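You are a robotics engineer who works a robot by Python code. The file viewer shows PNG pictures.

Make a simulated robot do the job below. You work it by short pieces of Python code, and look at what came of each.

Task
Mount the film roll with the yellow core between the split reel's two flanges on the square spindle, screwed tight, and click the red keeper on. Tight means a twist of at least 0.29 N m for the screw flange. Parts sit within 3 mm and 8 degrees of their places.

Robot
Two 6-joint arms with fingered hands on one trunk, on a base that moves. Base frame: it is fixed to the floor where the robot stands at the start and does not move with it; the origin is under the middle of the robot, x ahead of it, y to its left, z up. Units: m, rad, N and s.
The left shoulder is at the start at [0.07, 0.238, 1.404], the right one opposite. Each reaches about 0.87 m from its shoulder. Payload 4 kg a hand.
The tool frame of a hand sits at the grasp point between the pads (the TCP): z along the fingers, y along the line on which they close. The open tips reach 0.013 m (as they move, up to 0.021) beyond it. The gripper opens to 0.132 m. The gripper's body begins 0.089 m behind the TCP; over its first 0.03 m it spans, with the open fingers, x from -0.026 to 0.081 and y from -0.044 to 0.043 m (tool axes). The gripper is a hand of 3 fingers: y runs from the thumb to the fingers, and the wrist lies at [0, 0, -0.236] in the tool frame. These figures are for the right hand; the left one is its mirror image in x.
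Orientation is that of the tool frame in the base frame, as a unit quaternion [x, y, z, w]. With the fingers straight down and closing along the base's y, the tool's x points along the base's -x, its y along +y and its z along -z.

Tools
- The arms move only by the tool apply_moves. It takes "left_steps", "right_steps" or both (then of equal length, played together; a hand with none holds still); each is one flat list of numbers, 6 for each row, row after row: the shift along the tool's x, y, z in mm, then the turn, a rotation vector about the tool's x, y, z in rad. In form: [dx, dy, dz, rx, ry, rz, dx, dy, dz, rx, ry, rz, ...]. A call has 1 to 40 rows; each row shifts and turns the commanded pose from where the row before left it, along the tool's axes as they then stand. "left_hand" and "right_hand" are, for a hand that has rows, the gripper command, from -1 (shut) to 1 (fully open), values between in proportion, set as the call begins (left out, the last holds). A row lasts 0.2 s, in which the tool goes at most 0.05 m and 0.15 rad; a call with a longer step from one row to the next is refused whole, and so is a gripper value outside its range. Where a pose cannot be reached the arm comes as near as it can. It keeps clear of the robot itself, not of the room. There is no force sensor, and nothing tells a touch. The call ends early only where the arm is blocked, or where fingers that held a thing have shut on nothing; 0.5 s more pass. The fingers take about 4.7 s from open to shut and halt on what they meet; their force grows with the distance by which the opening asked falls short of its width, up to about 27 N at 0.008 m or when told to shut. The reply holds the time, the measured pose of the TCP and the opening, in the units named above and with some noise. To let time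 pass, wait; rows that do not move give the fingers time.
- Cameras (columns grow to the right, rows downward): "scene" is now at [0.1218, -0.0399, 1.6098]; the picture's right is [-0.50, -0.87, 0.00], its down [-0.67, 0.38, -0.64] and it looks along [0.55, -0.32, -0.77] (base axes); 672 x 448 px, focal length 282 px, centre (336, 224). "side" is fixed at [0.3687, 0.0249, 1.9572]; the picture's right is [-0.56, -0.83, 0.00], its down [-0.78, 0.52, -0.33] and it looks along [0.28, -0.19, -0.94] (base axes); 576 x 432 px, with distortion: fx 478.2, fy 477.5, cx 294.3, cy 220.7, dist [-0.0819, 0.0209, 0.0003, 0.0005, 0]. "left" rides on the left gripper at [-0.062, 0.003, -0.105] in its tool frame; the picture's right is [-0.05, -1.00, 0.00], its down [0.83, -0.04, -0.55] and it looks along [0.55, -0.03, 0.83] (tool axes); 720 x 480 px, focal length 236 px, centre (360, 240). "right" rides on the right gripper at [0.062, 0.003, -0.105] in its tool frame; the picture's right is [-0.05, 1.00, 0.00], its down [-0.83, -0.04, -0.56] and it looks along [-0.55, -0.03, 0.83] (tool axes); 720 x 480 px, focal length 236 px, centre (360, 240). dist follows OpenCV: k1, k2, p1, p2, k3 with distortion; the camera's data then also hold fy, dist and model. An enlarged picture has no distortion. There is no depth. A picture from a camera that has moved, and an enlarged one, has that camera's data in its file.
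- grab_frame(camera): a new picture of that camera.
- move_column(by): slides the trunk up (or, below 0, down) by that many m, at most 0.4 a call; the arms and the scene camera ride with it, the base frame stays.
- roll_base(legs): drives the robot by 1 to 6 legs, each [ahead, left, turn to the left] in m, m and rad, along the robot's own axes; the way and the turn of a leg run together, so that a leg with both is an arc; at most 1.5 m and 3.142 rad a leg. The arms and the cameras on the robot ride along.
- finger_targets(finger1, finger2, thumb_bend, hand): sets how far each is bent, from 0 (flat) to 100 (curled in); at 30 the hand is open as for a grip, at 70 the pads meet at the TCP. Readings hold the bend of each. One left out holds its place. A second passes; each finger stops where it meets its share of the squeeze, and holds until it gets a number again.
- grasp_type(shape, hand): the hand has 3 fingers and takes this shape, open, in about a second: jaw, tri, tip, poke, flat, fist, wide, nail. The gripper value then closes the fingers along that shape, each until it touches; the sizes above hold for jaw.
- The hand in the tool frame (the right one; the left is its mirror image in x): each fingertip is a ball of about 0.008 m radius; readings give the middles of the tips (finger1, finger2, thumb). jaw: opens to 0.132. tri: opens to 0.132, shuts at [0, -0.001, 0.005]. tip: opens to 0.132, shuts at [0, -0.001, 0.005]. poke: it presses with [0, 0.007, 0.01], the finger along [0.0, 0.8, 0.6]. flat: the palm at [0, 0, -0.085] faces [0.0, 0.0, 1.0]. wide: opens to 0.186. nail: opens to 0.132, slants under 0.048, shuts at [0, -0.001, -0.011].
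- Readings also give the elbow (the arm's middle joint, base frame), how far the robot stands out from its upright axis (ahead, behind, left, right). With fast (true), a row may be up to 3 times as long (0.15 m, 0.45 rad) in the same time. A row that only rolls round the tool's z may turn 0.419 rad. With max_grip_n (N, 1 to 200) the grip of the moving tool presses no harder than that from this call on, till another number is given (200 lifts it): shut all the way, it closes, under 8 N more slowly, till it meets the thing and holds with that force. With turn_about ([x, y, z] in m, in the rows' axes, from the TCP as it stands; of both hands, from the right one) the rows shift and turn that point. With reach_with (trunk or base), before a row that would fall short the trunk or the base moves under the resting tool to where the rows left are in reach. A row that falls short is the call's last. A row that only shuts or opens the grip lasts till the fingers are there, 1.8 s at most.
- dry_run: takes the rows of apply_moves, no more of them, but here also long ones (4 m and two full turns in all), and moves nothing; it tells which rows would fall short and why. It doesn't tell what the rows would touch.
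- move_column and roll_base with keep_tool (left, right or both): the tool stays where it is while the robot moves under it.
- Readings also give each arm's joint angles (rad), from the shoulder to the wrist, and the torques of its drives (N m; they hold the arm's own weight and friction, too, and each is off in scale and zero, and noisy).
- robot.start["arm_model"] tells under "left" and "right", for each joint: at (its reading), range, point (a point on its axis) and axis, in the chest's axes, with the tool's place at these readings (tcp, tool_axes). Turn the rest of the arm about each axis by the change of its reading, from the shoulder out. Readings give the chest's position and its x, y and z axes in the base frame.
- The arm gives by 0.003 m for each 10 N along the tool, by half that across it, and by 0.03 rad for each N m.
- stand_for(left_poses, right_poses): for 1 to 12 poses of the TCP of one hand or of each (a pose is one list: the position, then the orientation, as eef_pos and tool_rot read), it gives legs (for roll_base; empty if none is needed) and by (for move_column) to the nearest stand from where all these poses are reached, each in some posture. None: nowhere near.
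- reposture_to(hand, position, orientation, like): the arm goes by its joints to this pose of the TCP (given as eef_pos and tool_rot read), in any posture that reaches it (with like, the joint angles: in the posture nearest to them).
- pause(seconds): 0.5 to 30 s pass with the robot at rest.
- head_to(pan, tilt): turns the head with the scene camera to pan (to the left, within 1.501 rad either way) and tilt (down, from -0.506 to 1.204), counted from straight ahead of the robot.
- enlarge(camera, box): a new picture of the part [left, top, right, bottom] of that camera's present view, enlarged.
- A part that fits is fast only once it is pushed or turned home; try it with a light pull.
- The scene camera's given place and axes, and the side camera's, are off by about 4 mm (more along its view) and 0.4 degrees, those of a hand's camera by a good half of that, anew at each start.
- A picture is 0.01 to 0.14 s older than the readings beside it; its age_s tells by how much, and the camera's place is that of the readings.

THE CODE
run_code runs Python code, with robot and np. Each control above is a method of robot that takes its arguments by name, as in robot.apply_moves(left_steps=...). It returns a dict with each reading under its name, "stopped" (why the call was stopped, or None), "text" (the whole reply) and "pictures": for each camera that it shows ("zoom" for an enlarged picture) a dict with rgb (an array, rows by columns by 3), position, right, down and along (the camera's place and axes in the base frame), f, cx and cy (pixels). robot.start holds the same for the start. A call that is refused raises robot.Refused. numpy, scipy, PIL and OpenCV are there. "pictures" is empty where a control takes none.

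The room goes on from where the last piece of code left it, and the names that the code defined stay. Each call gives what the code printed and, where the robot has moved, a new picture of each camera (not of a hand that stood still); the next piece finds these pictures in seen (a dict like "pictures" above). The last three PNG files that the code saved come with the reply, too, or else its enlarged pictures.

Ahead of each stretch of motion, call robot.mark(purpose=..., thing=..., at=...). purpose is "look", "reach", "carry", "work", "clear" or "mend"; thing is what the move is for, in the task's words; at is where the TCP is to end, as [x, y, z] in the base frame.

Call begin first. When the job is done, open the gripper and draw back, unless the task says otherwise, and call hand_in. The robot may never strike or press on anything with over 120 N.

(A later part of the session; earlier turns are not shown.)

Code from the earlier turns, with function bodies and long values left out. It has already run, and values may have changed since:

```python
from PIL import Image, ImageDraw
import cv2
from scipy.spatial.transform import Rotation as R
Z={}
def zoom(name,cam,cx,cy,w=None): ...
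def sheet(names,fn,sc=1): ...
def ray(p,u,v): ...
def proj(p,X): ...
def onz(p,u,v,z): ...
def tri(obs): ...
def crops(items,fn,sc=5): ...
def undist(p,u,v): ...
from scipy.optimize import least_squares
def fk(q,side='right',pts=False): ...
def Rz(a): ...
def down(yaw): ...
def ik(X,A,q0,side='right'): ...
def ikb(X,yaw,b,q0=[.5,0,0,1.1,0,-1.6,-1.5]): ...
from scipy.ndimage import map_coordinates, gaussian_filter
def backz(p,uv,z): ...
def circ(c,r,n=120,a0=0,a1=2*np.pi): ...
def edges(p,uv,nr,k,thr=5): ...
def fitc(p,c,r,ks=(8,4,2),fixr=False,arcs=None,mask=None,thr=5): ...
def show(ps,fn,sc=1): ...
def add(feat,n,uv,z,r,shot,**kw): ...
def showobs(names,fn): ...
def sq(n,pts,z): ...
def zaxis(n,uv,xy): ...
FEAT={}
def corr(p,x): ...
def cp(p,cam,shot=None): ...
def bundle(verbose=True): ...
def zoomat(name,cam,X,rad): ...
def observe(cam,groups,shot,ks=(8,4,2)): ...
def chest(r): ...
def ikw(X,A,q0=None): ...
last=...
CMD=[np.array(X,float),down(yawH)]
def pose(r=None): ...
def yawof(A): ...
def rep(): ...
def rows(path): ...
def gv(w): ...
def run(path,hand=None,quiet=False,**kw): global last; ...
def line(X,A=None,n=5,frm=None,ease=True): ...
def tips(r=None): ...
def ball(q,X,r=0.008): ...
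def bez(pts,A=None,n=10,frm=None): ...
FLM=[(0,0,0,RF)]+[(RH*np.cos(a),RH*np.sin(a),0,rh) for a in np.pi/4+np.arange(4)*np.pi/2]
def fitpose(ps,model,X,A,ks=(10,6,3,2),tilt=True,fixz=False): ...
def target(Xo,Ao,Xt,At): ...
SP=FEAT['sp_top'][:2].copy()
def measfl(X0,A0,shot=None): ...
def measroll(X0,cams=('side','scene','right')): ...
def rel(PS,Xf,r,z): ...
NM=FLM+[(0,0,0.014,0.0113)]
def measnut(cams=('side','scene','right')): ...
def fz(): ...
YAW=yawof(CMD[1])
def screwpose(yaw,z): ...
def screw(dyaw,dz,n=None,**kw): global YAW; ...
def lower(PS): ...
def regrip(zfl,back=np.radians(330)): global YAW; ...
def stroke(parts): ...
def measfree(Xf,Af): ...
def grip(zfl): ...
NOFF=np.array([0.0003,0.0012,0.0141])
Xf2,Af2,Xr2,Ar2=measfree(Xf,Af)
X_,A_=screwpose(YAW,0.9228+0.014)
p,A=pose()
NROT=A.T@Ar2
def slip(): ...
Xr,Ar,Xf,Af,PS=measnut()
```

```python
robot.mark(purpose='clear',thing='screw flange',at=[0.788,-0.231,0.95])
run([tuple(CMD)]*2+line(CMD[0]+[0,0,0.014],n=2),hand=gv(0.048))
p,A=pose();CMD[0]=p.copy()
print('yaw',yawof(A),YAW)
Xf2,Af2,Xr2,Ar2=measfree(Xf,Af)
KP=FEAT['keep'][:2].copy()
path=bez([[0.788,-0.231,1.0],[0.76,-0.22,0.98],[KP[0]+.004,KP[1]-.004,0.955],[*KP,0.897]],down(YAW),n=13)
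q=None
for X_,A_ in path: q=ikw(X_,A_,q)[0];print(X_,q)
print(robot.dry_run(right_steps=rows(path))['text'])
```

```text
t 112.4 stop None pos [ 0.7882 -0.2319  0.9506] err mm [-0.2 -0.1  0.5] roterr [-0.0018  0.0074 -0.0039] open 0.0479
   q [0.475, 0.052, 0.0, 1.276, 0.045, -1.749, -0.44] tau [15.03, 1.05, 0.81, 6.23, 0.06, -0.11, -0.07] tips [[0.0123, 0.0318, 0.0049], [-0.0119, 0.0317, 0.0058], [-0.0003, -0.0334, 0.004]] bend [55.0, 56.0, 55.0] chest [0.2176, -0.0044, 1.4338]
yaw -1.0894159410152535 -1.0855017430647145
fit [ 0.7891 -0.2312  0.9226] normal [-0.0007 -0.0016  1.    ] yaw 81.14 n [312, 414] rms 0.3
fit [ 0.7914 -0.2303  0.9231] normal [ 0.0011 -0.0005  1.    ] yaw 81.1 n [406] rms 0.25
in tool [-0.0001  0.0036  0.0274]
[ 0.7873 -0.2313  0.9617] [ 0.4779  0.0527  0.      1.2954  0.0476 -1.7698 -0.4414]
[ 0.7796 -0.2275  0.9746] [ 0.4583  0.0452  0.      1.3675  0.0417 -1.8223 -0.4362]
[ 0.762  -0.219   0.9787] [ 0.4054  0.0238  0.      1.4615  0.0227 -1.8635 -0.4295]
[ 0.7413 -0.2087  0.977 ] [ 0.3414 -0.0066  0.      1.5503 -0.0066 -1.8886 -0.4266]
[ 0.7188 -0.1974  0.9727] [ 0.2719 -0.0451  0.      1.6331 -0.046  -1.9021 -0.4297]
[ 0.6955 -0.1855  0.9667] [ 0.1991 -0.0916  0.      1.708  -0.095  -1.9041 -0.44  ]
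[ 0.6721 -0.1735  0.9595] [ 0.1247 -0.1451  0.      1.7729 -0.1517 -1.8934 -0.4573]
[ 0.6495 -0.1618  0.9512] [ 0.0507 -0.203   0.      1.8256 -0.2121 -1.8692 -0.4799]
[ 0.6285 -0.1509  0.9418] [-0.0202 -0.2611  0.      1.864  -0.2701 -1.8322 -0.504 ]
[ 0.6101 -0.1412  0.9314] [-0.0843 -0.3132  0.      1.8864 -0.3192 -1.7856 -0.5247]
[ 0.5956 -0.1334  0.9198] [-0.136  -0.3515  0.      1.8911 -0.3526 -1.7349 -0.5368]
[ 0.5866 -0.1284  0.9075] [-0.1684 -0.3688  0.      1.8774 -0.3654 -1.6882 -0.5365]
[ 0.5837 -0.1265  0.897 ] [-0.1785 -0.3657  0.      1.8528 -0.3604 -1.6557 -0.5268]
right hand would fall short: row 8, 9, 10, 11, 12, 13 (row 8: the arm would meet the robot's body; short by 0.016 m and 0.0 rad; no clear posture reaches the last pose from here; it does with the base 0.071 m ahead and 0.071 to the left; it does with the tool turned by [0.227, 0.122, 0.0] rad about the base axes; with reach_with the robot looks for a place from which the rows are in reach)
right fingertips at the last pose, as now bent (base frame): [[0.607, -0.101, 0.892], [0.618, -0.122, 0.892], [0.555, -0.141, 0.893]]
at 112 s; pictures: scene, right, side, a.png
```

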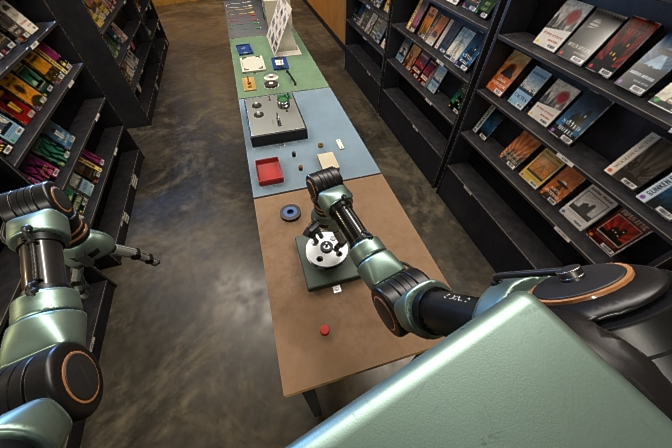

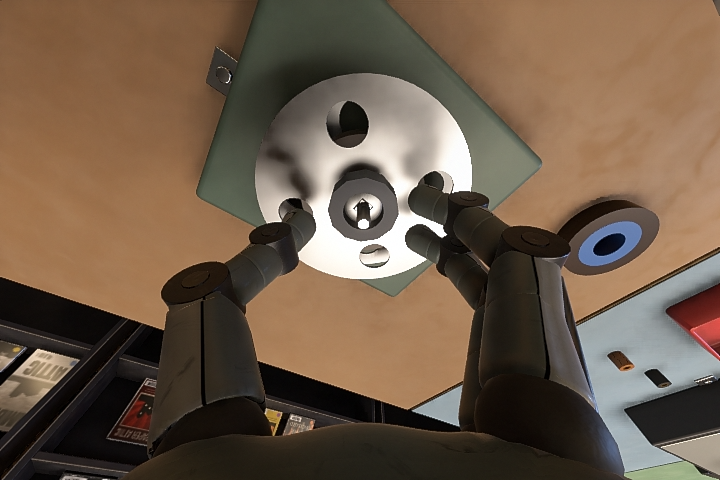

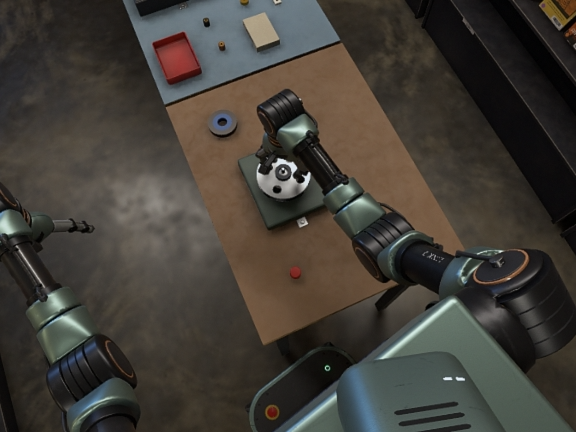

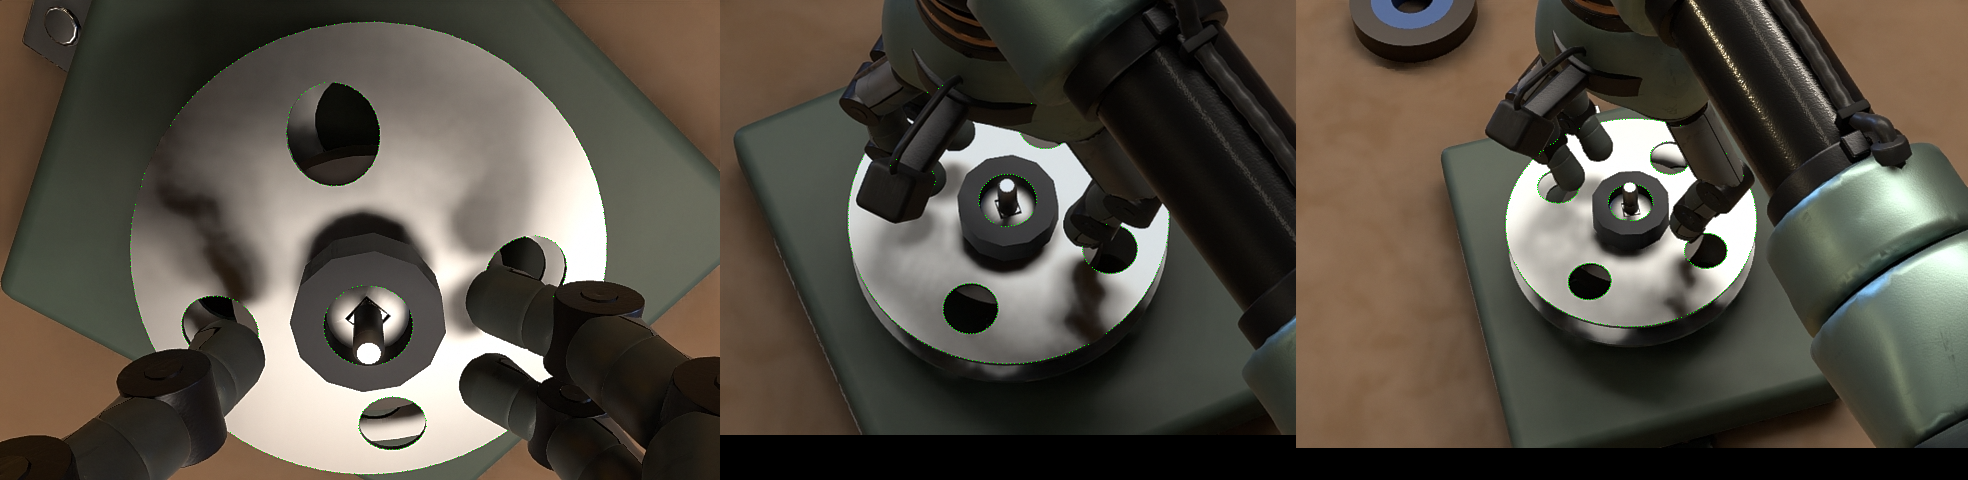

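```python
hd=last['robot x, y, heading'][2]
for s in (0.07,0.09,0.11):
    sh=Rz(hd)@[0,s,0];K=KP-sh[:2]
    path=bez([[0.788,-0.231,1.0],[0.76,-0.22,0.98],[K[0]+.004,K[1]-.004,0.955],[*K,0.877]],down(YAW),n=13)
    print(s,robot.dry_run(right_steps=rows(path))['text'],ikw([*K,0.877],down(YAW))[0],ikw([*(SP-sh[:2]),0.955],down(YAW))[0])
pl=robot.grab_frame(camera='left')['pictures']['left']
print('shelf corner',onz(pl,187,123,0),onz(pl,5,168,0))
Image.fromarray(pl['rgb']).save('a.png')
```

```text
0.07 every row is in reach
right fingertips at the last pose, as now bent (base frame): [[0.611, -0.17, 0.872], [0.622, -0.192, 0.872], [0.559, -0.211, 0.873]] [-0.1696 -0.0878  0.      1.8319 -0.0863 -1.6608 -0.4494] [ 0.498   0.2046  0.      1.2179  0.1821 -1.7219 -0.4977]
0.09 every row is in reach
right fingertips at the last pose, as now bent (base frame): [[0.612, -0.19, 0.872], [0.623, -0.212, 0.872], [0.56, -0.231, 0.873]] [-0.1691 -0.0131  0.      1.8345 -0.0124 -1.6649 -0.4301] [ 0.5054  0.2458  0.      1.1942  0.2172 -1.709  -0.5171]
0.11 every row is in reach
right fingertips at the last pose, as now bent (base frame): [[0.613, -0.21, 0.872], [0.624, -0.232, 0.872], [0.561, -0.251, 0.873]] [-0.1694  0.0617  0.      1.8332  0.0617 -1.6628 -0.4106] [ 0.5147  0.2853  0.      1.1655  0.2501 -1.6938 -0.5387]
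shelf corner [0.6834 1.025  0.    ] [0.3771 1.9718 0.    ]
at 112 s; pictures: scene, side, a.png
```

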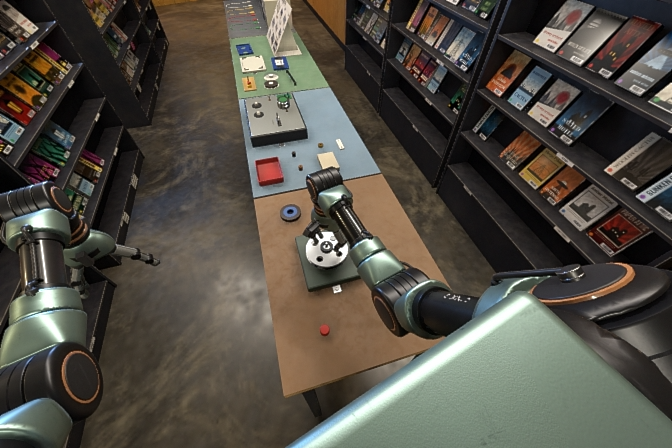

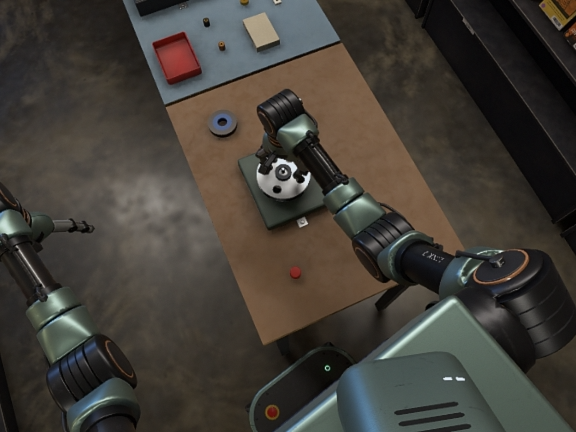

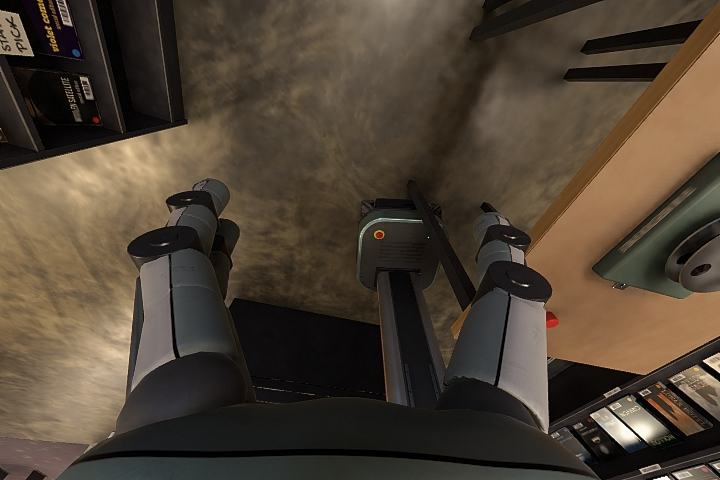

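```python
zoom('lv','left',660,262,120);Image.fromarray(Z['lv']['rgb']).save('b.png')
robot.mark(purpose='reach',thing='red keeper',at=[float(KP[0]),float(KP[1]),0.877])
run(bez([[0.788,-0.231,0.982],[0.785,-0.231,0.982],[0.74,-0.228,0.975]],down(YAW),n=5))
last=robot.roll_base(legs=[[0,0.08,0]]);print(last['stopped'],last['robot x, y, heading'])
p,A=pose();YAW=yawof(A);CMD[:]=[p.copy(),down(YAW)];rep()
path=bez([[KP[0]+.05,KP[1]-.005,0.965],[*KP,0.94],[*KP,0.899]],down(YAW),n=9)
t=robot.dry_run(right_steps=rows(path))['text'];print(t)
if 'every row' in t: run(path,hand=gv(0.042))
```

```text
t 113.9 stop None pos [ 0.7409 -0.226   0.9766] err mm [0.9 2.  1.6] roterr [-0.0024  0.0038 -0.0039] open 0.0481
   q [0.33, 0.045, 0.0, 1.574, 0.042, -1.902, -0.426] tau [13.13, 0.9, 0.74, 5.63, 0.09, -0.11, -0.05] tips [[0.0123, 0.0318, 0.0049], [-0.0119, 0.0317, 0.0058], [-0.0003, -0.0334, 0.004]] bend [55.0, 56.0, 55.0] chest [0.2174, -0.0044, 1.4338]
None [0.2075, 0.0738, 0.055]
t 115.6 stop None pos [ 0.7362 -0.1436  0.977 ] err mm [0. 0. 0.] roterr [-0.0051  0.0031 -0.    ] open 0.0481
   q [0.332, 0.044, 0.0, 1.573, 0.04, -1.902, -0.426] tau [12.25, 1.78, 0.78, 6.15, -0.02, 0.0, -0.03] tips [[0.0123, 0.0318, 0.0049], [-0.0119, 0.0317, 0.0058], [-0.0003, -0.0334, 0.004]] bend [55.0, 56.0, 55.0] chest [0.2134, 0.0806, 1.4325]
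every row is in reach
right fingertips at the last pose, as now bent (base frame): [[0.606, -0.102, 0.893], [0.617, -0.123, 0.893], [0.554, -0.143, 0.894]]
t 118.5 stop None pos [ 0.5831 -0.1299  0.8977] err mm [-0.6 -3.4 -1.3] roterr [-0.0017  0.001  -0.001 ] open 0.0408
   q [-0.176, -0.04, 0.0, 1.916, -0.042, -1.738, -0.438] tau [5.07, -0.35, 0.63, 5.78, 0.0, -0.13, -0.01] tips [[0.0117, 0.0284, 0.0065], [-0.0121, 0.0287, 0.005], [0.0, -0.0305, 0.0038]] bend [57.0, 57.0, 58.0] chest [0.2113, 0.0777, 1.4328]
at 118 s; pictures: scene, right, left, side, b.png
```

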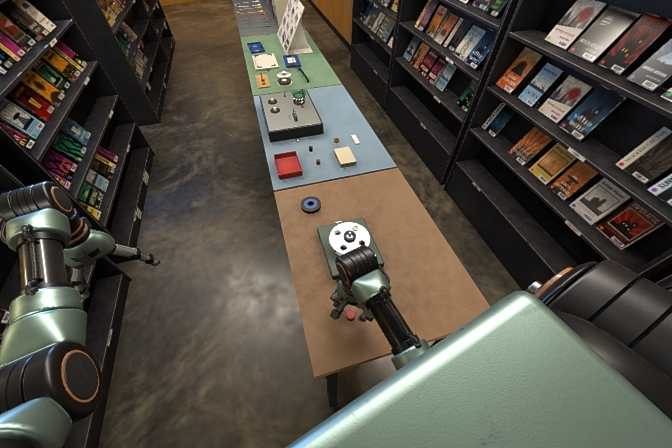

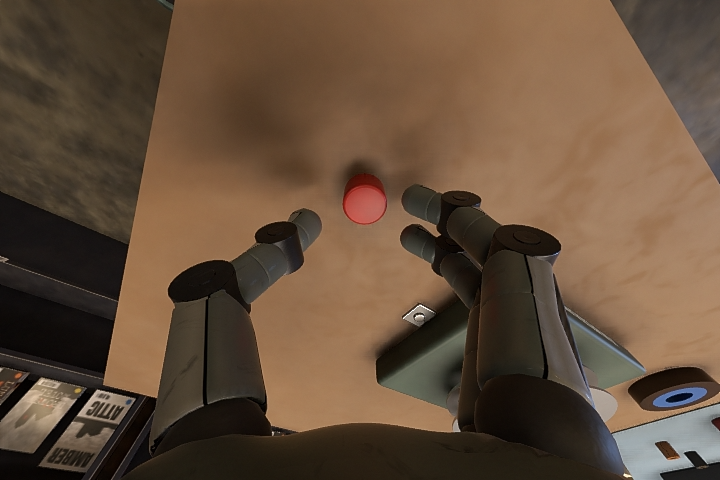

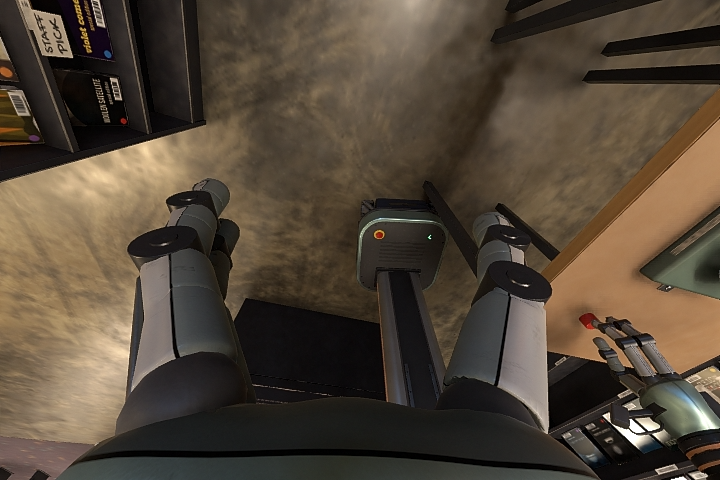

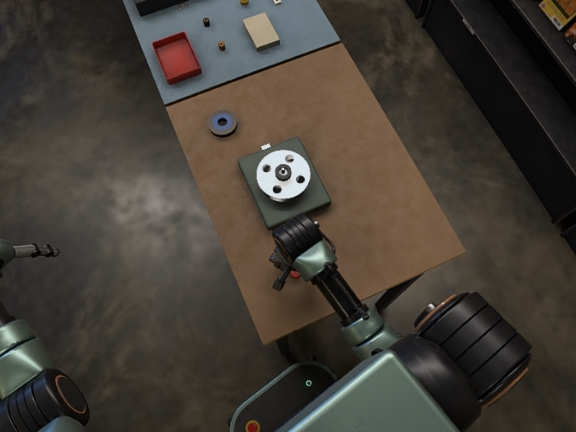

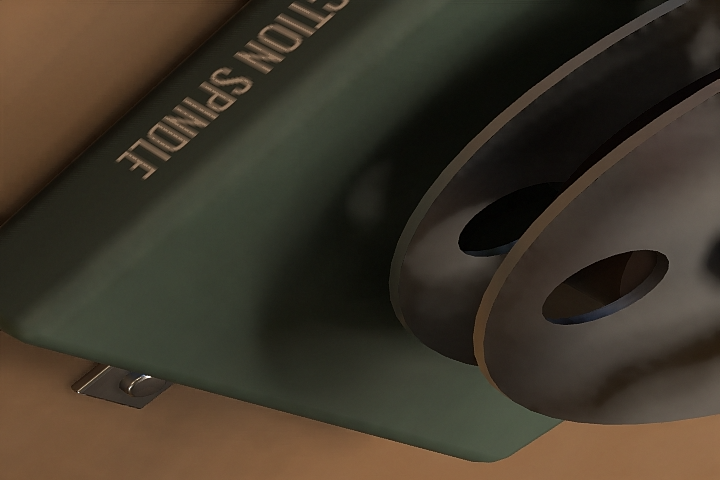

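```python
from scipy.spatial import ConvexHull
def kmodel(r,h,fl=0.0015):
    L=[circ([0,0,0],r,72)]+[circ([0,0,h-fl+fl*np.sin(a)],r-fl+fl*np.cos(a),72) for a in np.linspace(0,np.pi/2,5)]
    return np.vstack(L)
def redpts(p):
    im=gaussian_filter(p['rgb'].astype(float),(0.6,0.6,0))
    red=(im[...,0]-im[...,1]-1.3*np.abs(im[...,1]-im[...,2]))/(im[...,0]+12)
    m=(cv2.resize(red,None,fx=3,fy=3,interpolation=cv2.INTER_LINEAR)>0.24).astype(np.uint8)
    cs,_=cv2.findContours(m,cv2.RETR_EXTERNAL,cv2.CHAIN_APPROX_NONE);c=max(cs,key=cv2.contourArea)[:,0]
    return (c[::max(1,len(c)//150)]+0.5)/3
def hulldist(p,Pw,E):
    H=ConvexHull(proj(p,Pw));return (E@H.equations[:,:2].T+H.equations[:,2]).max(1)
def fitkeep(ps,X,r=0.0125,h=0.02,free=(0,1),n0=(0,0)):
    Es=[redpts(p) for p in ps];x0=np.r_[X,n0,r,h]
    def full(x): y=x0.copy();y[list(free)]=x;return y
    def W(y): return y[:3]+kmodel(y[5],y[6])@R.from_rotvec([-y[4],y[3],0]).as_matrix().T
    def res(x):
        Pw=W(full(x));return np.concatenate([hulldist(p,Pw,E) for p,E in zip(ps,Es)])
    x=x0[list(free)]
    for fs in (4,1,0.4):
        s=least_squares(res,x,loss='cauchy',f_scale=fs,x_scale=np.array([1e-3]*3+[.05]*2+[1e-3]*2)[list(free)]);x=s.x
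    y=full(x);print('keeper',y,'inl',(np.abs(s.fun)<0.8).sum(),len(s.fun))
    vis=[]
    for p in ps:
        uv=proj(p,W(y));hv=uv[ConvexHull(uv).vertices];hv=np.vstack([hv,hv[:1]])
        vis.append((p,[np.vstack([np.linspace(a,b,max(2,int(np.linalg.norm(a-b)))) for a,b in zip(hv[:-1],hv[1:])])]))
    return y,vis
qk=cp(zoomat('k_right','right',[*KP,0.872],0.025),'right')
y0,v0=fitkeep([cp(Z['keep_right5'],'right'),cp(Z['keep_right1'],'right',1),cp(Z['roll_side'],'side')],[*KP,0.860],free=(0,1,2,5,6))
y0,v0=fitkeep([cp(Z['keep_right5'],'right')],[*KP,0.8595],free=(0,1,5,6))
y1,v1=fitkeep([qk],[*KP,0.860],free=(0,1,5,6))
show(v0+v1,'a.png')
PS={cam:cp(zoomat('t_'+cam,cam,[*SP,0.925],0.068),cam) for cam in('side','scene')}
Xa,Aa,v=fitpose([PS['side']],NM,[*SP,0.9221],Af2,fixz=True);Xb,Ab,vb=fitpose([PS['scene']],NM,[*SP,0.9221],Af2,fixz=True)
print(fitc(PS['side'],FEAT['sp_top'][:3],0.0028,ks=(3,2))['c'],fitc(PS['scene'],[*Xb[:2],0.9493],0.0028,ks=(3,2))['c'])
zoom('lv','left',660,255,120)
show(v+vb+[(Z['lv'],[])],'b.png')
u=proj(PS['side'],[*SP,0.93]);crops([(PS['side'],u[0],u[1],60,60)],'c.png',7)
```

```text
keeper [ 0.5833 -0.1271  0.8602  0.      0.      0.0128  0.0188] inl 257 467
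keeper [ 0.583  -0.1265  0.8595  0.      0.      0.0128  0.0189] inl 147 155
keeper [ 0.5837 -0.1271  0.86    0.      0.      0.0128  0.0192] inl 132 151
fit [ 0.7893 -0.2313  0.9221] normal [ 0.0013 -0.002   1.    ] yaw 81.11 n [521] rms 0.2
fit [ 0.7894 -0.231   0.9221] normal [-0.0022  0.001   1.    ] yaw 81.09 n [463] rms 0.28
[ 0.7892 -0.2313  0.9493] [ 0.7893 -0.2309  0.9493]
at 118 s; pictures: a.png, b.png, c.png
```

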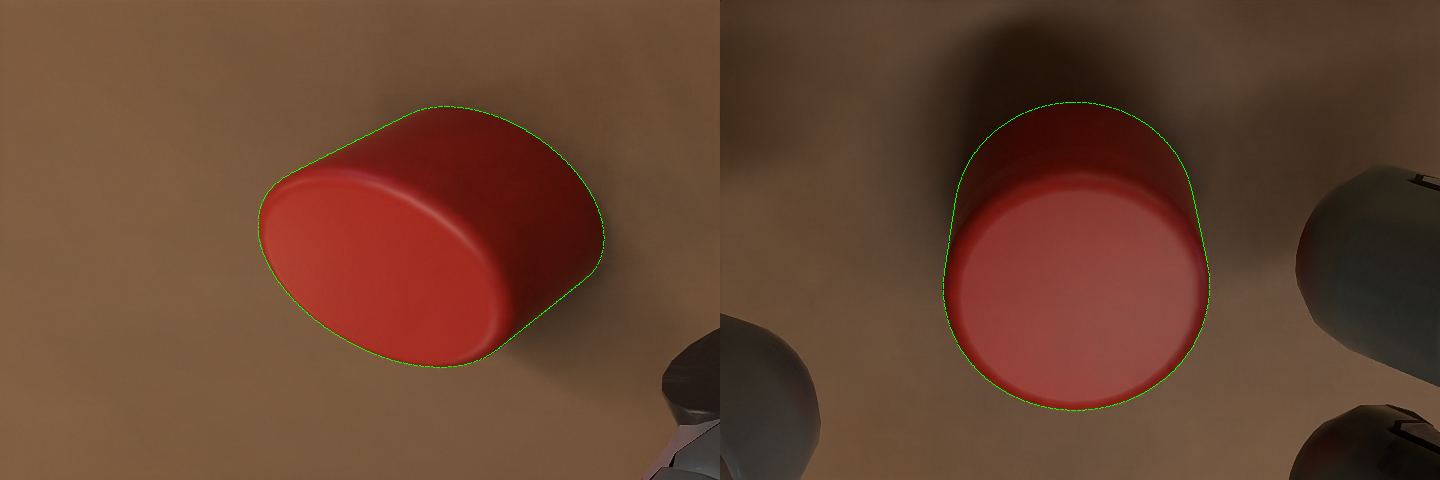

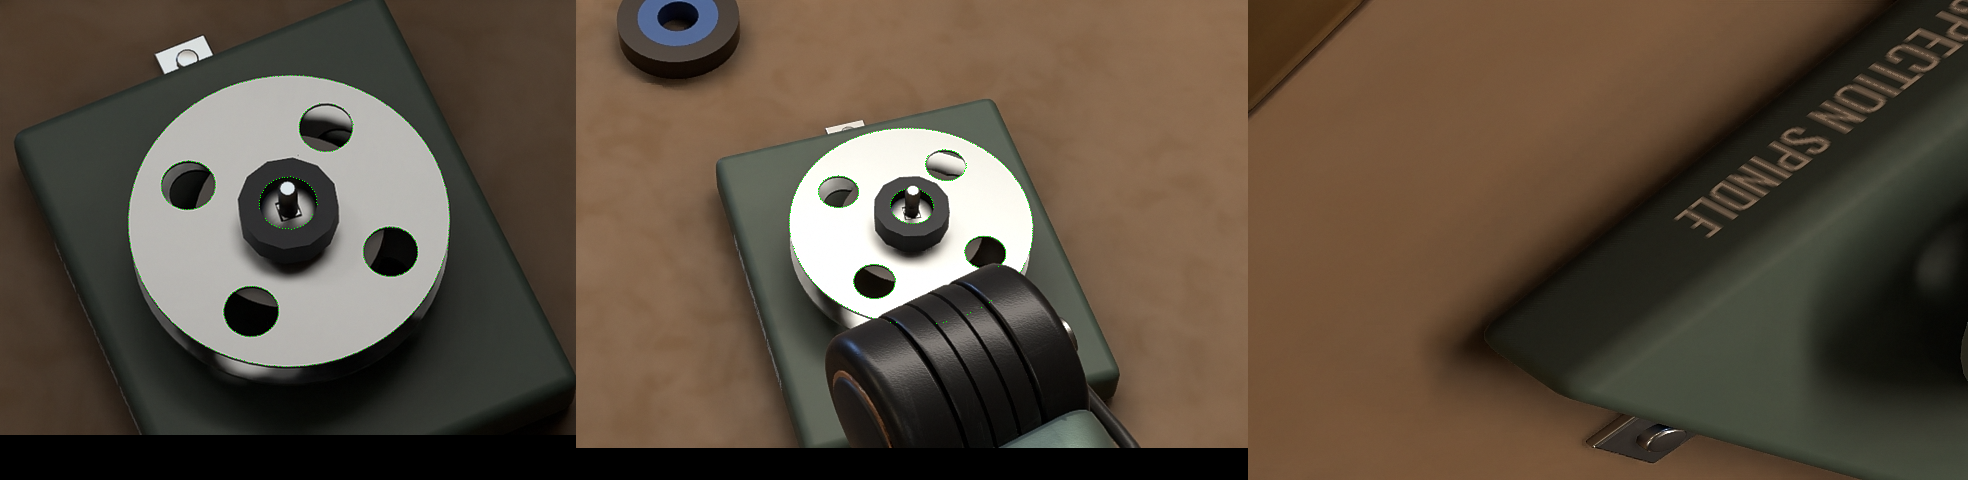

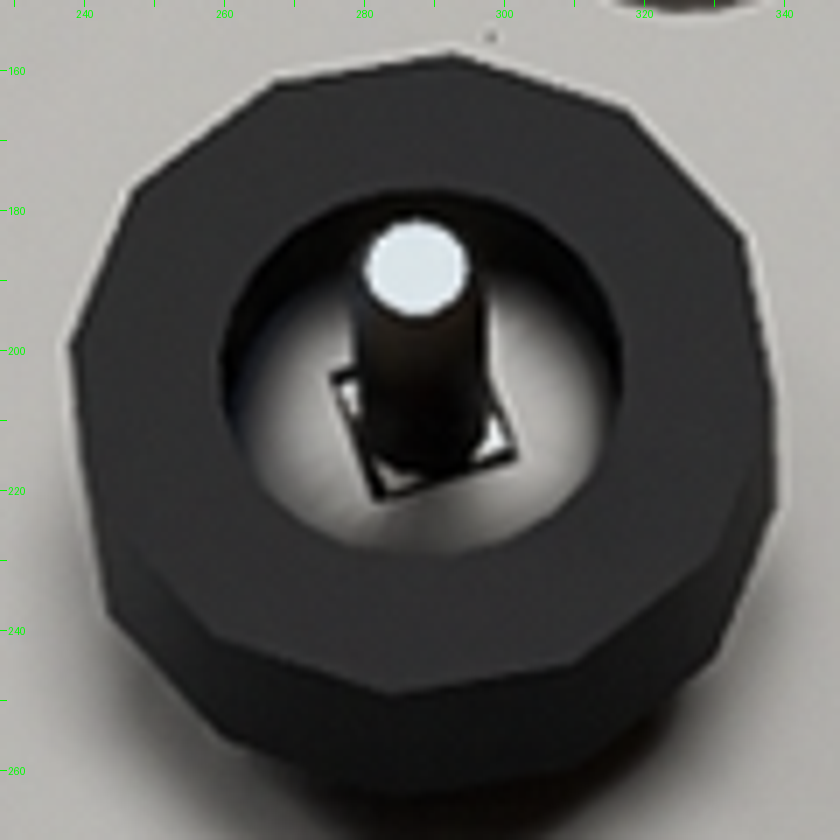

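```python
p,A=pose();CMD[0]=p.copy()
run(line([0.5824,-0.1277,0.8762],n=4),hand=gv(0.034))
run([tuple(CMD)]*2,hand=-1,max_grip_n=25)
qk=cp(zoomat('k_right','right',[*KP,0.872],0.03),'right')
y1,v1=fitkeep([qk],[*KP,0.860],0.0128,0.019,free=(0,1,2))
p,A=pose();KOFF=A.T@(y1[:3]-p);print(KOFF)
show([(qk,v1[0][1]+[ball(qk,t) for t in tips()])],'a.png')
```

```text
t 119.7 stop None pos [ 0.5825 -0.1252  0.8778] err mm [0.1 2.5 1.6] roterr [-0.0017  0.001  -0.001 ] open 0.0345
   q [-0.178, -0.052, 0.0, 1.848, -0.056, -1.67, -0.44] tau [4.27, -0.31, 0.65, 5.74, -0.06, 0.05, -0.07] tips [[0.0121, 0.0256, 0.0049], [-0.0118, 0.0252, 0.0051], [0.0, -0.0256, 0.0039]] bend [60.0, 60.0, 60.0] chest [0.2114, 0.0777, 1.4328]
t 121.4 stop None pos [ 0.5822 -0.1251  0.8777] err mm [-0.2  2.6  1.5] roterr [-0.0017  0.001  -0.001 ] open 0.0196
   q [-0.178, -0.052, 0.0, 1.848, -0.056, -1.67, -0.44] tau [4.93, -0.13, 0.57, 6.18, 0.03, 0.02, -0.04] tips [[0.0121, 0.0147, 0.0033], [-0.0118, 0.017, 0.0047], [-0.0003, -0.0173, 0.0035]] bend [66.0, 65.0, 64.0] chest [0.2113, 0.0777, 1.4328]
keeper [ 0.5853 -0.1254  0.8624  0.      0.      0.0128  0.019 ] inl 85 158
[-0.0017  0.0026  0.0153]
at 121 s; pictures: scene, right, side, a.png
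```

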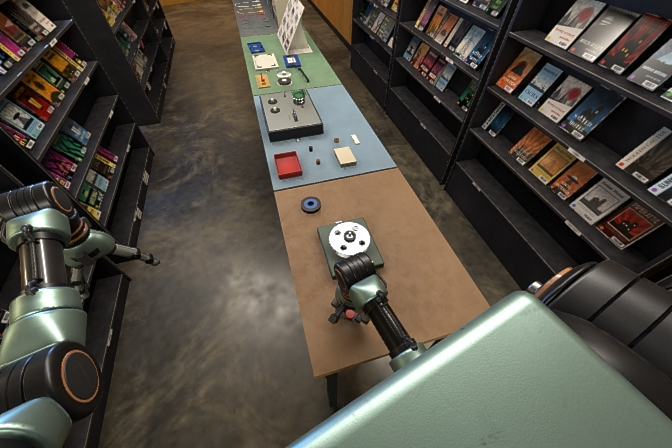

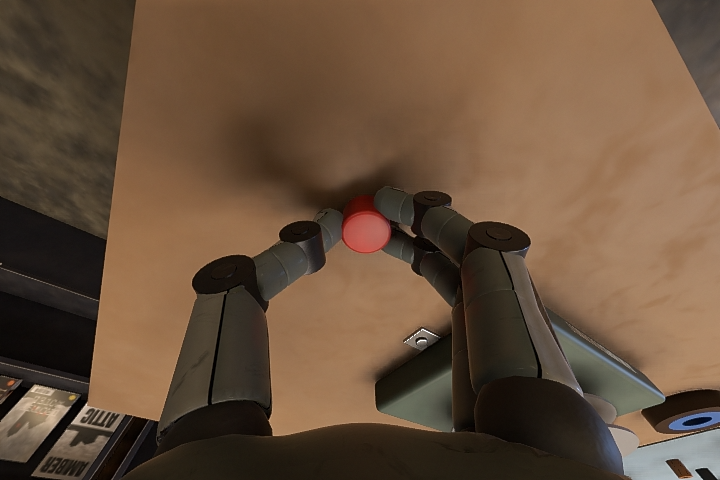

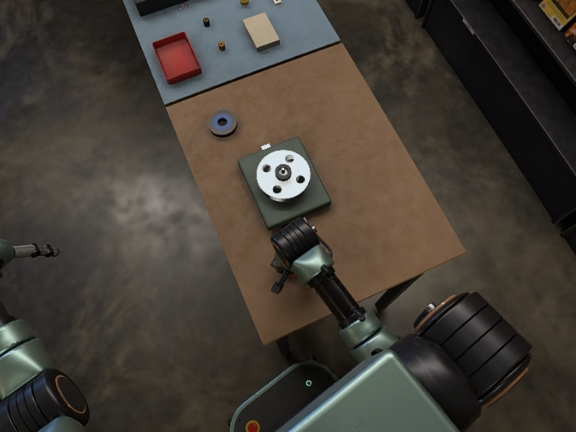

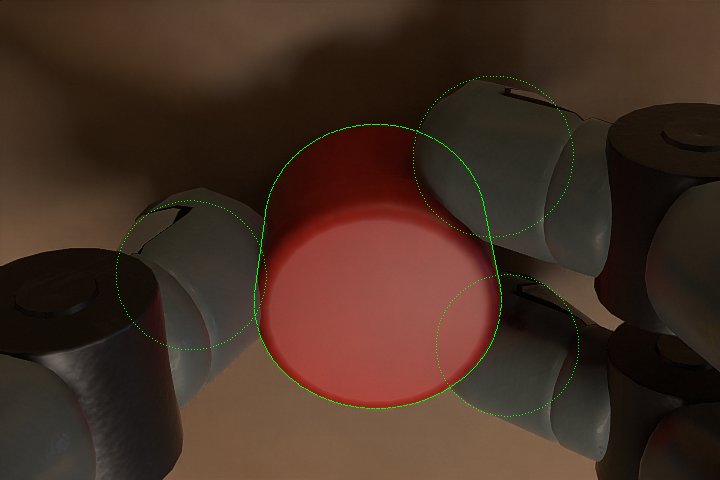

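```python
p,A=pose();CMD[0]=p.copy()
KOFF=np.array([-0.0017,0.0026,0.0163]);PIN=np.array([0.7892,-0.2311,0.9493])
T=PIN+[0,0,0.008]-CMD[1]@KOFF
path=bez([[*p[:2],0.96],[0.63,-0.15,0.985],[*T[:2],1.0],[*T[:2],1.0],T],n=14)
t=robot.dry_run(right_steps=rows(path))['text'];print(t,T)
def measkeep(free=(0,1,2,3,4)):
    p,A=pose();X0=p+A@KOFF;ps=[]
    for cam in('right','side','scene'):
        q=cp(zoomat('t_'+cam,cam,[*SP,0.925],0.068),cam)
        Xn,An,v=fitpose([q],FLM,[*PIN[:2],0.9221],Rz(np.radians(81.1)),tilt=False,fixz=cam!='right')
        k=cp(zoomat('k_'+cam,cam,X0+[0,0,0.005],0.03),cam)
        k['position']=k['position']+np.array([*PIN[:2],0.9221])-Xn;ps.append(k)
    y,v=fitkeep(ps,X0,0.0128,0.019,free=free);show(v,'a.png')
    print('keeper bottom - pin top (mm)',((y[:3]-PIN)*1000).round(2),'tilt',y[3:5],'in tool',A.T@(y[:3]-p))
    return y
if 'every row' in t:
    robot.mark(purpose='carry',thing='red keeper',at=[float(T[0]),float(T[1]),0.96])
    run(path);y=measkeep()
```

```text
every row is in reach
right fingertips at the last pose, as now bent (base frame): [[0.794, -0.213, 0.968], [0.807, -0.234, 0.967], [0.772, -0.239, 0.97]] [ 0.7861 -0.2308  0.9736]
t 124.6 stop None pos [ 0.7868 -0.2322  0.9724] err mm [ 0.7 -1.4 -1.2] roterr [-0.0017  0.001  -0.001 ] open 0.0191
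   q [0.49, 0.243, 0.0, 1.288, 0.216, -1.785, -0.494] tau [14.6, 4.36, 0.8, 6.28, -0.02, 0.11, -0.05] tips [[0.0123, 0.0136, 0.0048], [-0.0118, 0.0162, 0.0042], [0.0002, -0.0156, 0.0032]] bend [66.0, 65.0, 64.0] chest [0.2126, 0.0768, 1.4321]
fit [ 0.7906 -0.2301  0.9227] normal [-0.  0.  1.] yaw 81.03 n [352] rms 0.22
fit [ 0.7893 -0.2314  0.9221] normal [ 0. -0.  1.] yaw 81.08 n [309] rms 0.25
fit [ 0.7895 -0.2311  0.9221] normal [-0.  0.  1.] yaw 81.07 n [375] rms 0.3
keeper [ 0.7895 -0.2332  0.9577 -0.0057  0.0013  0.0128  0.019 ] inl 202 500
keeper bottom - pin top (mm) [ 0.26 -2.09  8.45] tilt [-0.0057  0.0013] in tool [-0.0021  0.0019  0.0147]
at 125 s; pictures: scene, right, side, a.png
```

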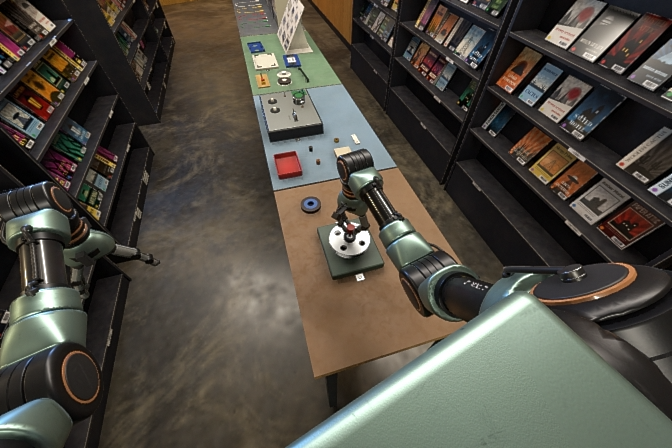

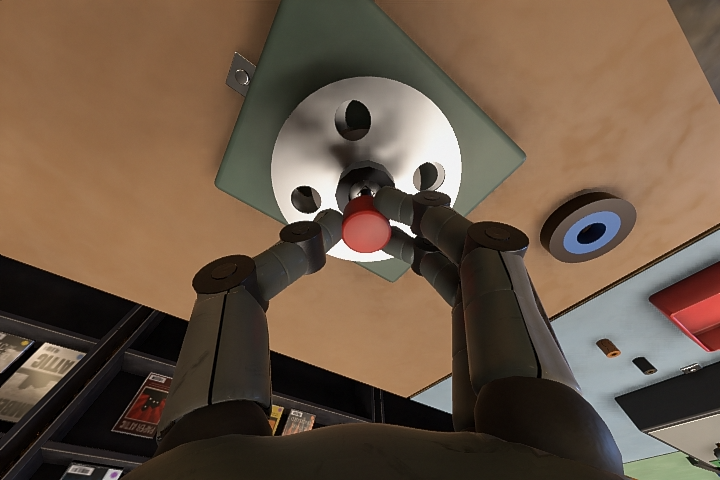

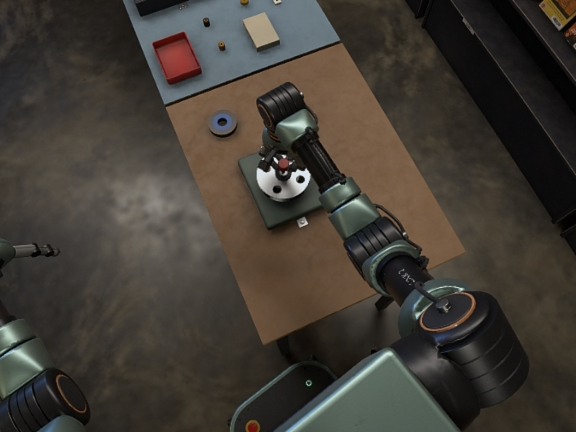

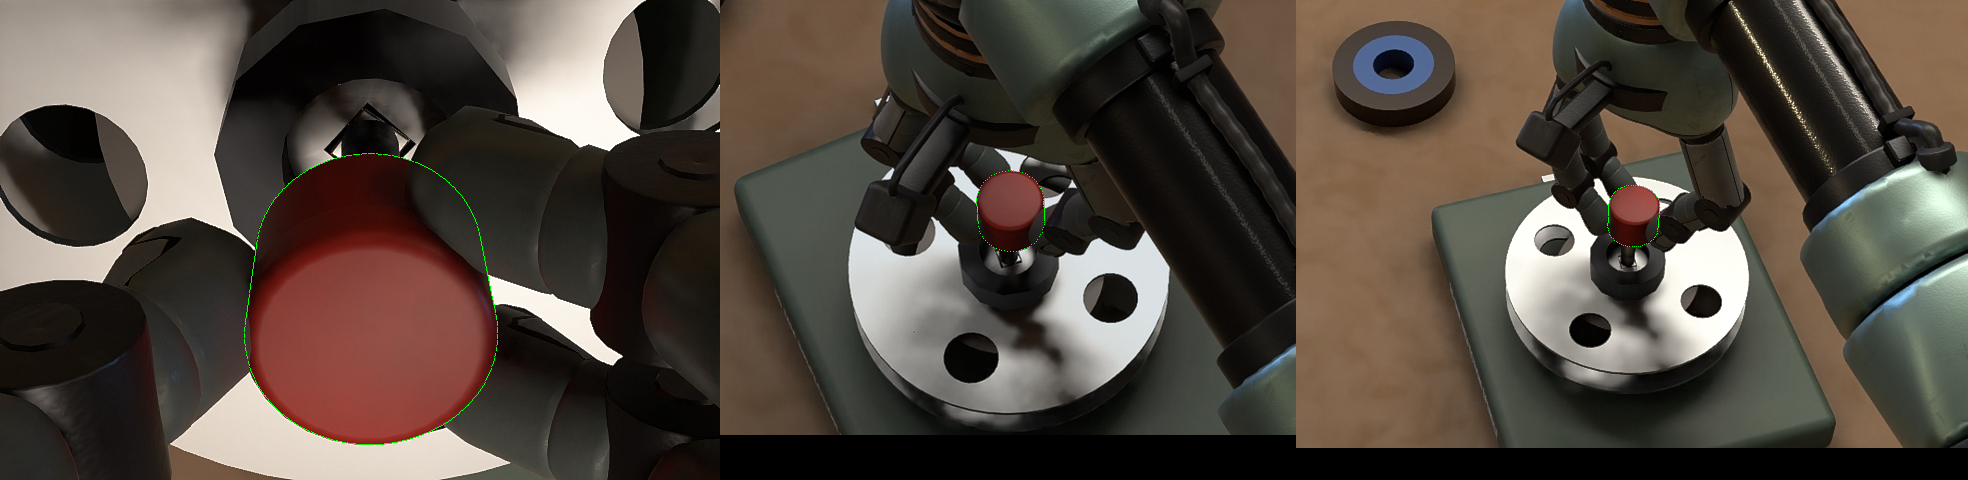

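```python
def fitkeep2(ps,y,free=(0,1,2,3,4)):
    x0=np.array(y,float)
    def W(y): return y[:3]+kmodel(y[5],y[6])@R.from_rotvec([-y[4],y[3],0]).as_matrix().T
    for k in (4,2):
        Es=[]
        for p in ps:
            uv=proj(p,W(x0));hv=uv[ConvexHull(uv).vertices];hv=np.vstack([hv,hv[:1]])
            s=np.r_[0,np.cumsum(np.linalg.norm(np.diff(hv,axis=0),axis=1))];t=np.linspace(0,s[-1],200,endpoint=False)
            f=lambda t:np.stack([np.interp(t%s[-1],s,hv[:,i]) for i in(0,1)],1)
            d=f(t+1)-f(t-1);d/=np.linalg.norm(d,axis=1)[:,None];nr=d[:,::-1]*[1,-1];u=f(t)
            inn=(u-nr*3).astype(int);c=p['rgb'][inn[:,1],inn[:,0]].astype(float);ok=(c[:,0]>1.5*c[:,1])&(c[:,0]>20)
            Es.append(edges(p,u[ok],nr[ok],k,4))
        def full(x): y=x0.copy();y[list(free)]=x;return y
        def res(x):
            Pw=W(full(x));return np.concatenate([hulldist(p,Pw,E) for p,E in zip(ps,Es)])
        s=least_squares(res,x0[list(free)],loss='cauchy',f_scale=0.4,x_scale=np.array([1e-3]*3+[.05]*2+[1e-3]*2)[list(free)]);x0=full(s.x)
    print('keeper2',(x0*1000).round(2),'inl',(np.abs(s.fun)<0.6).sum(),len(s.fun));return x0
fitkeep2([cp(Z['keep_right5'],'right')],y0,free=(0,1,5,6))
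fitkeep2([cp(Z['keep_right1'],'right',1)],np.r_[y0[:2],0.8602,y0[3:]],free=(0,1,5,6))
fitkeep2([cp(Z['roll_right'],'right',0)],np.r_[y0[:2],0.8602,y0[3:]],free=(0,1,5,6))
fitkeep2([cp(Z['roll_side'],'side')],np.r_[y0[:2],0.8602,y0[3:]],free=(0,1,5,6))
def measkeep(free=(0,1,2,3,4),X0=None):
    global ps
    p,A=pose();X0=p+A@KOFF if X0 is None else np.array(X0);ps=[]
    for cam in('right','side','scene'):
        q=cp(zoomat('t_'+cam,cam,[*SP,0.925],0.068),cam)
        Xn,An,v=fitpose([q],FLM,[*PIN[:2],0.9221],Rz(np.radians(81.1)),tilt=False,fixz=cam!='right')
        k=cp(zoomat('k_'+cam,cam,X0+[0,0,0.005],0.03),cam)
        k['position']=k['position']+np.array([*PIN[:2],0.9221])-Xn;ps.append(k)
    y,v=fitkeep(ps,X0,KR,KH,free=free);show(v,'a.png');y=fitkeep2(ps,y,free)
    print('keeper bottom - pin top (mm)',((y[:3]-PIN)*1000).round(2),'tilt',y[3:5],'in tool',A.T@(y[:3]-p))
    return y
KR,KH=0.0128,0.019
y=measkeep();y=fitkeep2(ps,y,(0,1,2,3,4,5,6));print((y[:3]-PIN)*1000)
y=fitkeep2(ps[1:],y,(0,1,2));print((y[:3]-PIN)*1000)
```

```text
keeper2 [ 582.93 -126.49  859.5     0.      0.     12.91   18.72] inl 192 200
keeper2 [ 583.72 -126.95  860.2     0.      0.     12.93   18.62] inl 190 200
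keeper2 [ 583.72 -126.92  860.2     0.      0.     12.87   18.81] inl 186 198
keeper2 [ 583.71 -126.97  860.2     0.      0.     12.96   14.33] inl 152 192
fit [ 0.7907 -0.2301  0.9227] normal [-0.  0.  1.] yaw 81.02 n [354] rms 0.21
fit [ 0.7893 -0.2314  0.9221] normal [ 0. -0.  1.] yaw 81.08 n [308] rms 0.25
fit [ 0.7895 -0.2311  0.9221] normal [-0.  0.  1.] yaw 81.06 n [372] rms 0.3
keeper [ 0.7895 -0.2333  0.9577 -0.0079  0.0037  0.0128  0.019 ] inl 201 497
keeper2 [ 789.35 -233.27  957.81   -6.28    9.66   12.8    19.  ] inl 345 407
keeper bottom - pin top (mm) [ 0.15 -2.17  8.51] tilt [-0.0063  0.0097] in tool [-0.0021  0.0018  0.0146]
keeper2 [ 789.46 -233.43  957.68  -17.44   22.3    12.86   19.01] inl 358 407
[ 0.263  -2.3291  8.3783]
keeper2 [ 789.53 -233.46  957.4   -17.44   22.3    12.86   19.01] inl 232 272
[ 0.3345 -2.3625  8.1037]
at 125 s; pictures: a.png
```

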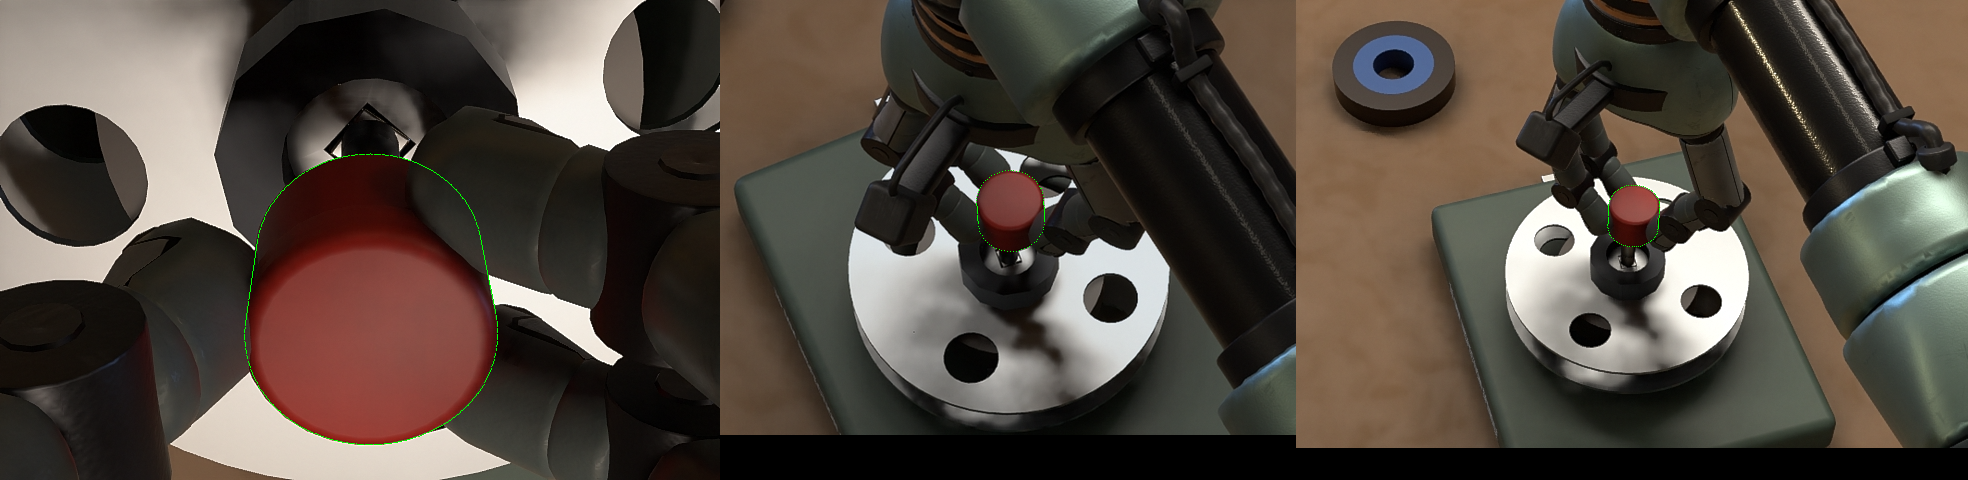

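```python
KR,KH=0.0129,0.0188;KOFF=np.array([-0.0021,0.0019,0.015])
run(line(CMD[0]+[-0.0001,0.0019,-0.0065],n=3));y=measkeep()
```

```text
t 125.7 stop None pos [ 0.7875 -0.2299  0.9654] err mm [ 1.5 -1.  -1.7] roterr [-0.0017  0.001  -0.001 ] open 0.0191
   q [0.485, 0.234, 0.0, 1.276, 0.208, -1.768, -0.494] tau [14.84, 3.56, 0.78, 5.86, -0.09, 0.09, -0.04] tips [[0.0123, 0.0136, 0.0048], [-0.0118, 0.0162, 0.0042], [0.0002, -0.0156, 0.0032]] bend [66.0, 65.0, 64.0] chest [0.2127, 0.0768, 1.4321]
fit [ 0.7902 -0.2311  0.9224] normal [ 0. -0.  1.] yaw 81.08 n [356] rms 0.25
fit [ 0.7893 -0.2314  0.9221] normal [-0. -0.  1.] yaw 81.06 n [277] rms 0.24
fit [ 0.7894 -0.2311  0.9221] normal [-0.  0.  1.] yaw 81.09 n [372] rms 0.29
keeper [ 0.7896 -0.2307  0.9512 -0.0124  0.0044  0.0129  0.0188] inl 214 498
keeper2 [ 789.52 -230.83  951.12   -8.38    5.16   12.9    18.8 ] inl 333 397
keeper bottom - pin top (mm) [0.32 0.27 1.82] tilt [-0.0084  0.0052] in tool [-0.0018  0.0014  0.0143]
at 126 s; pictures: scene, right, side, a.png
```

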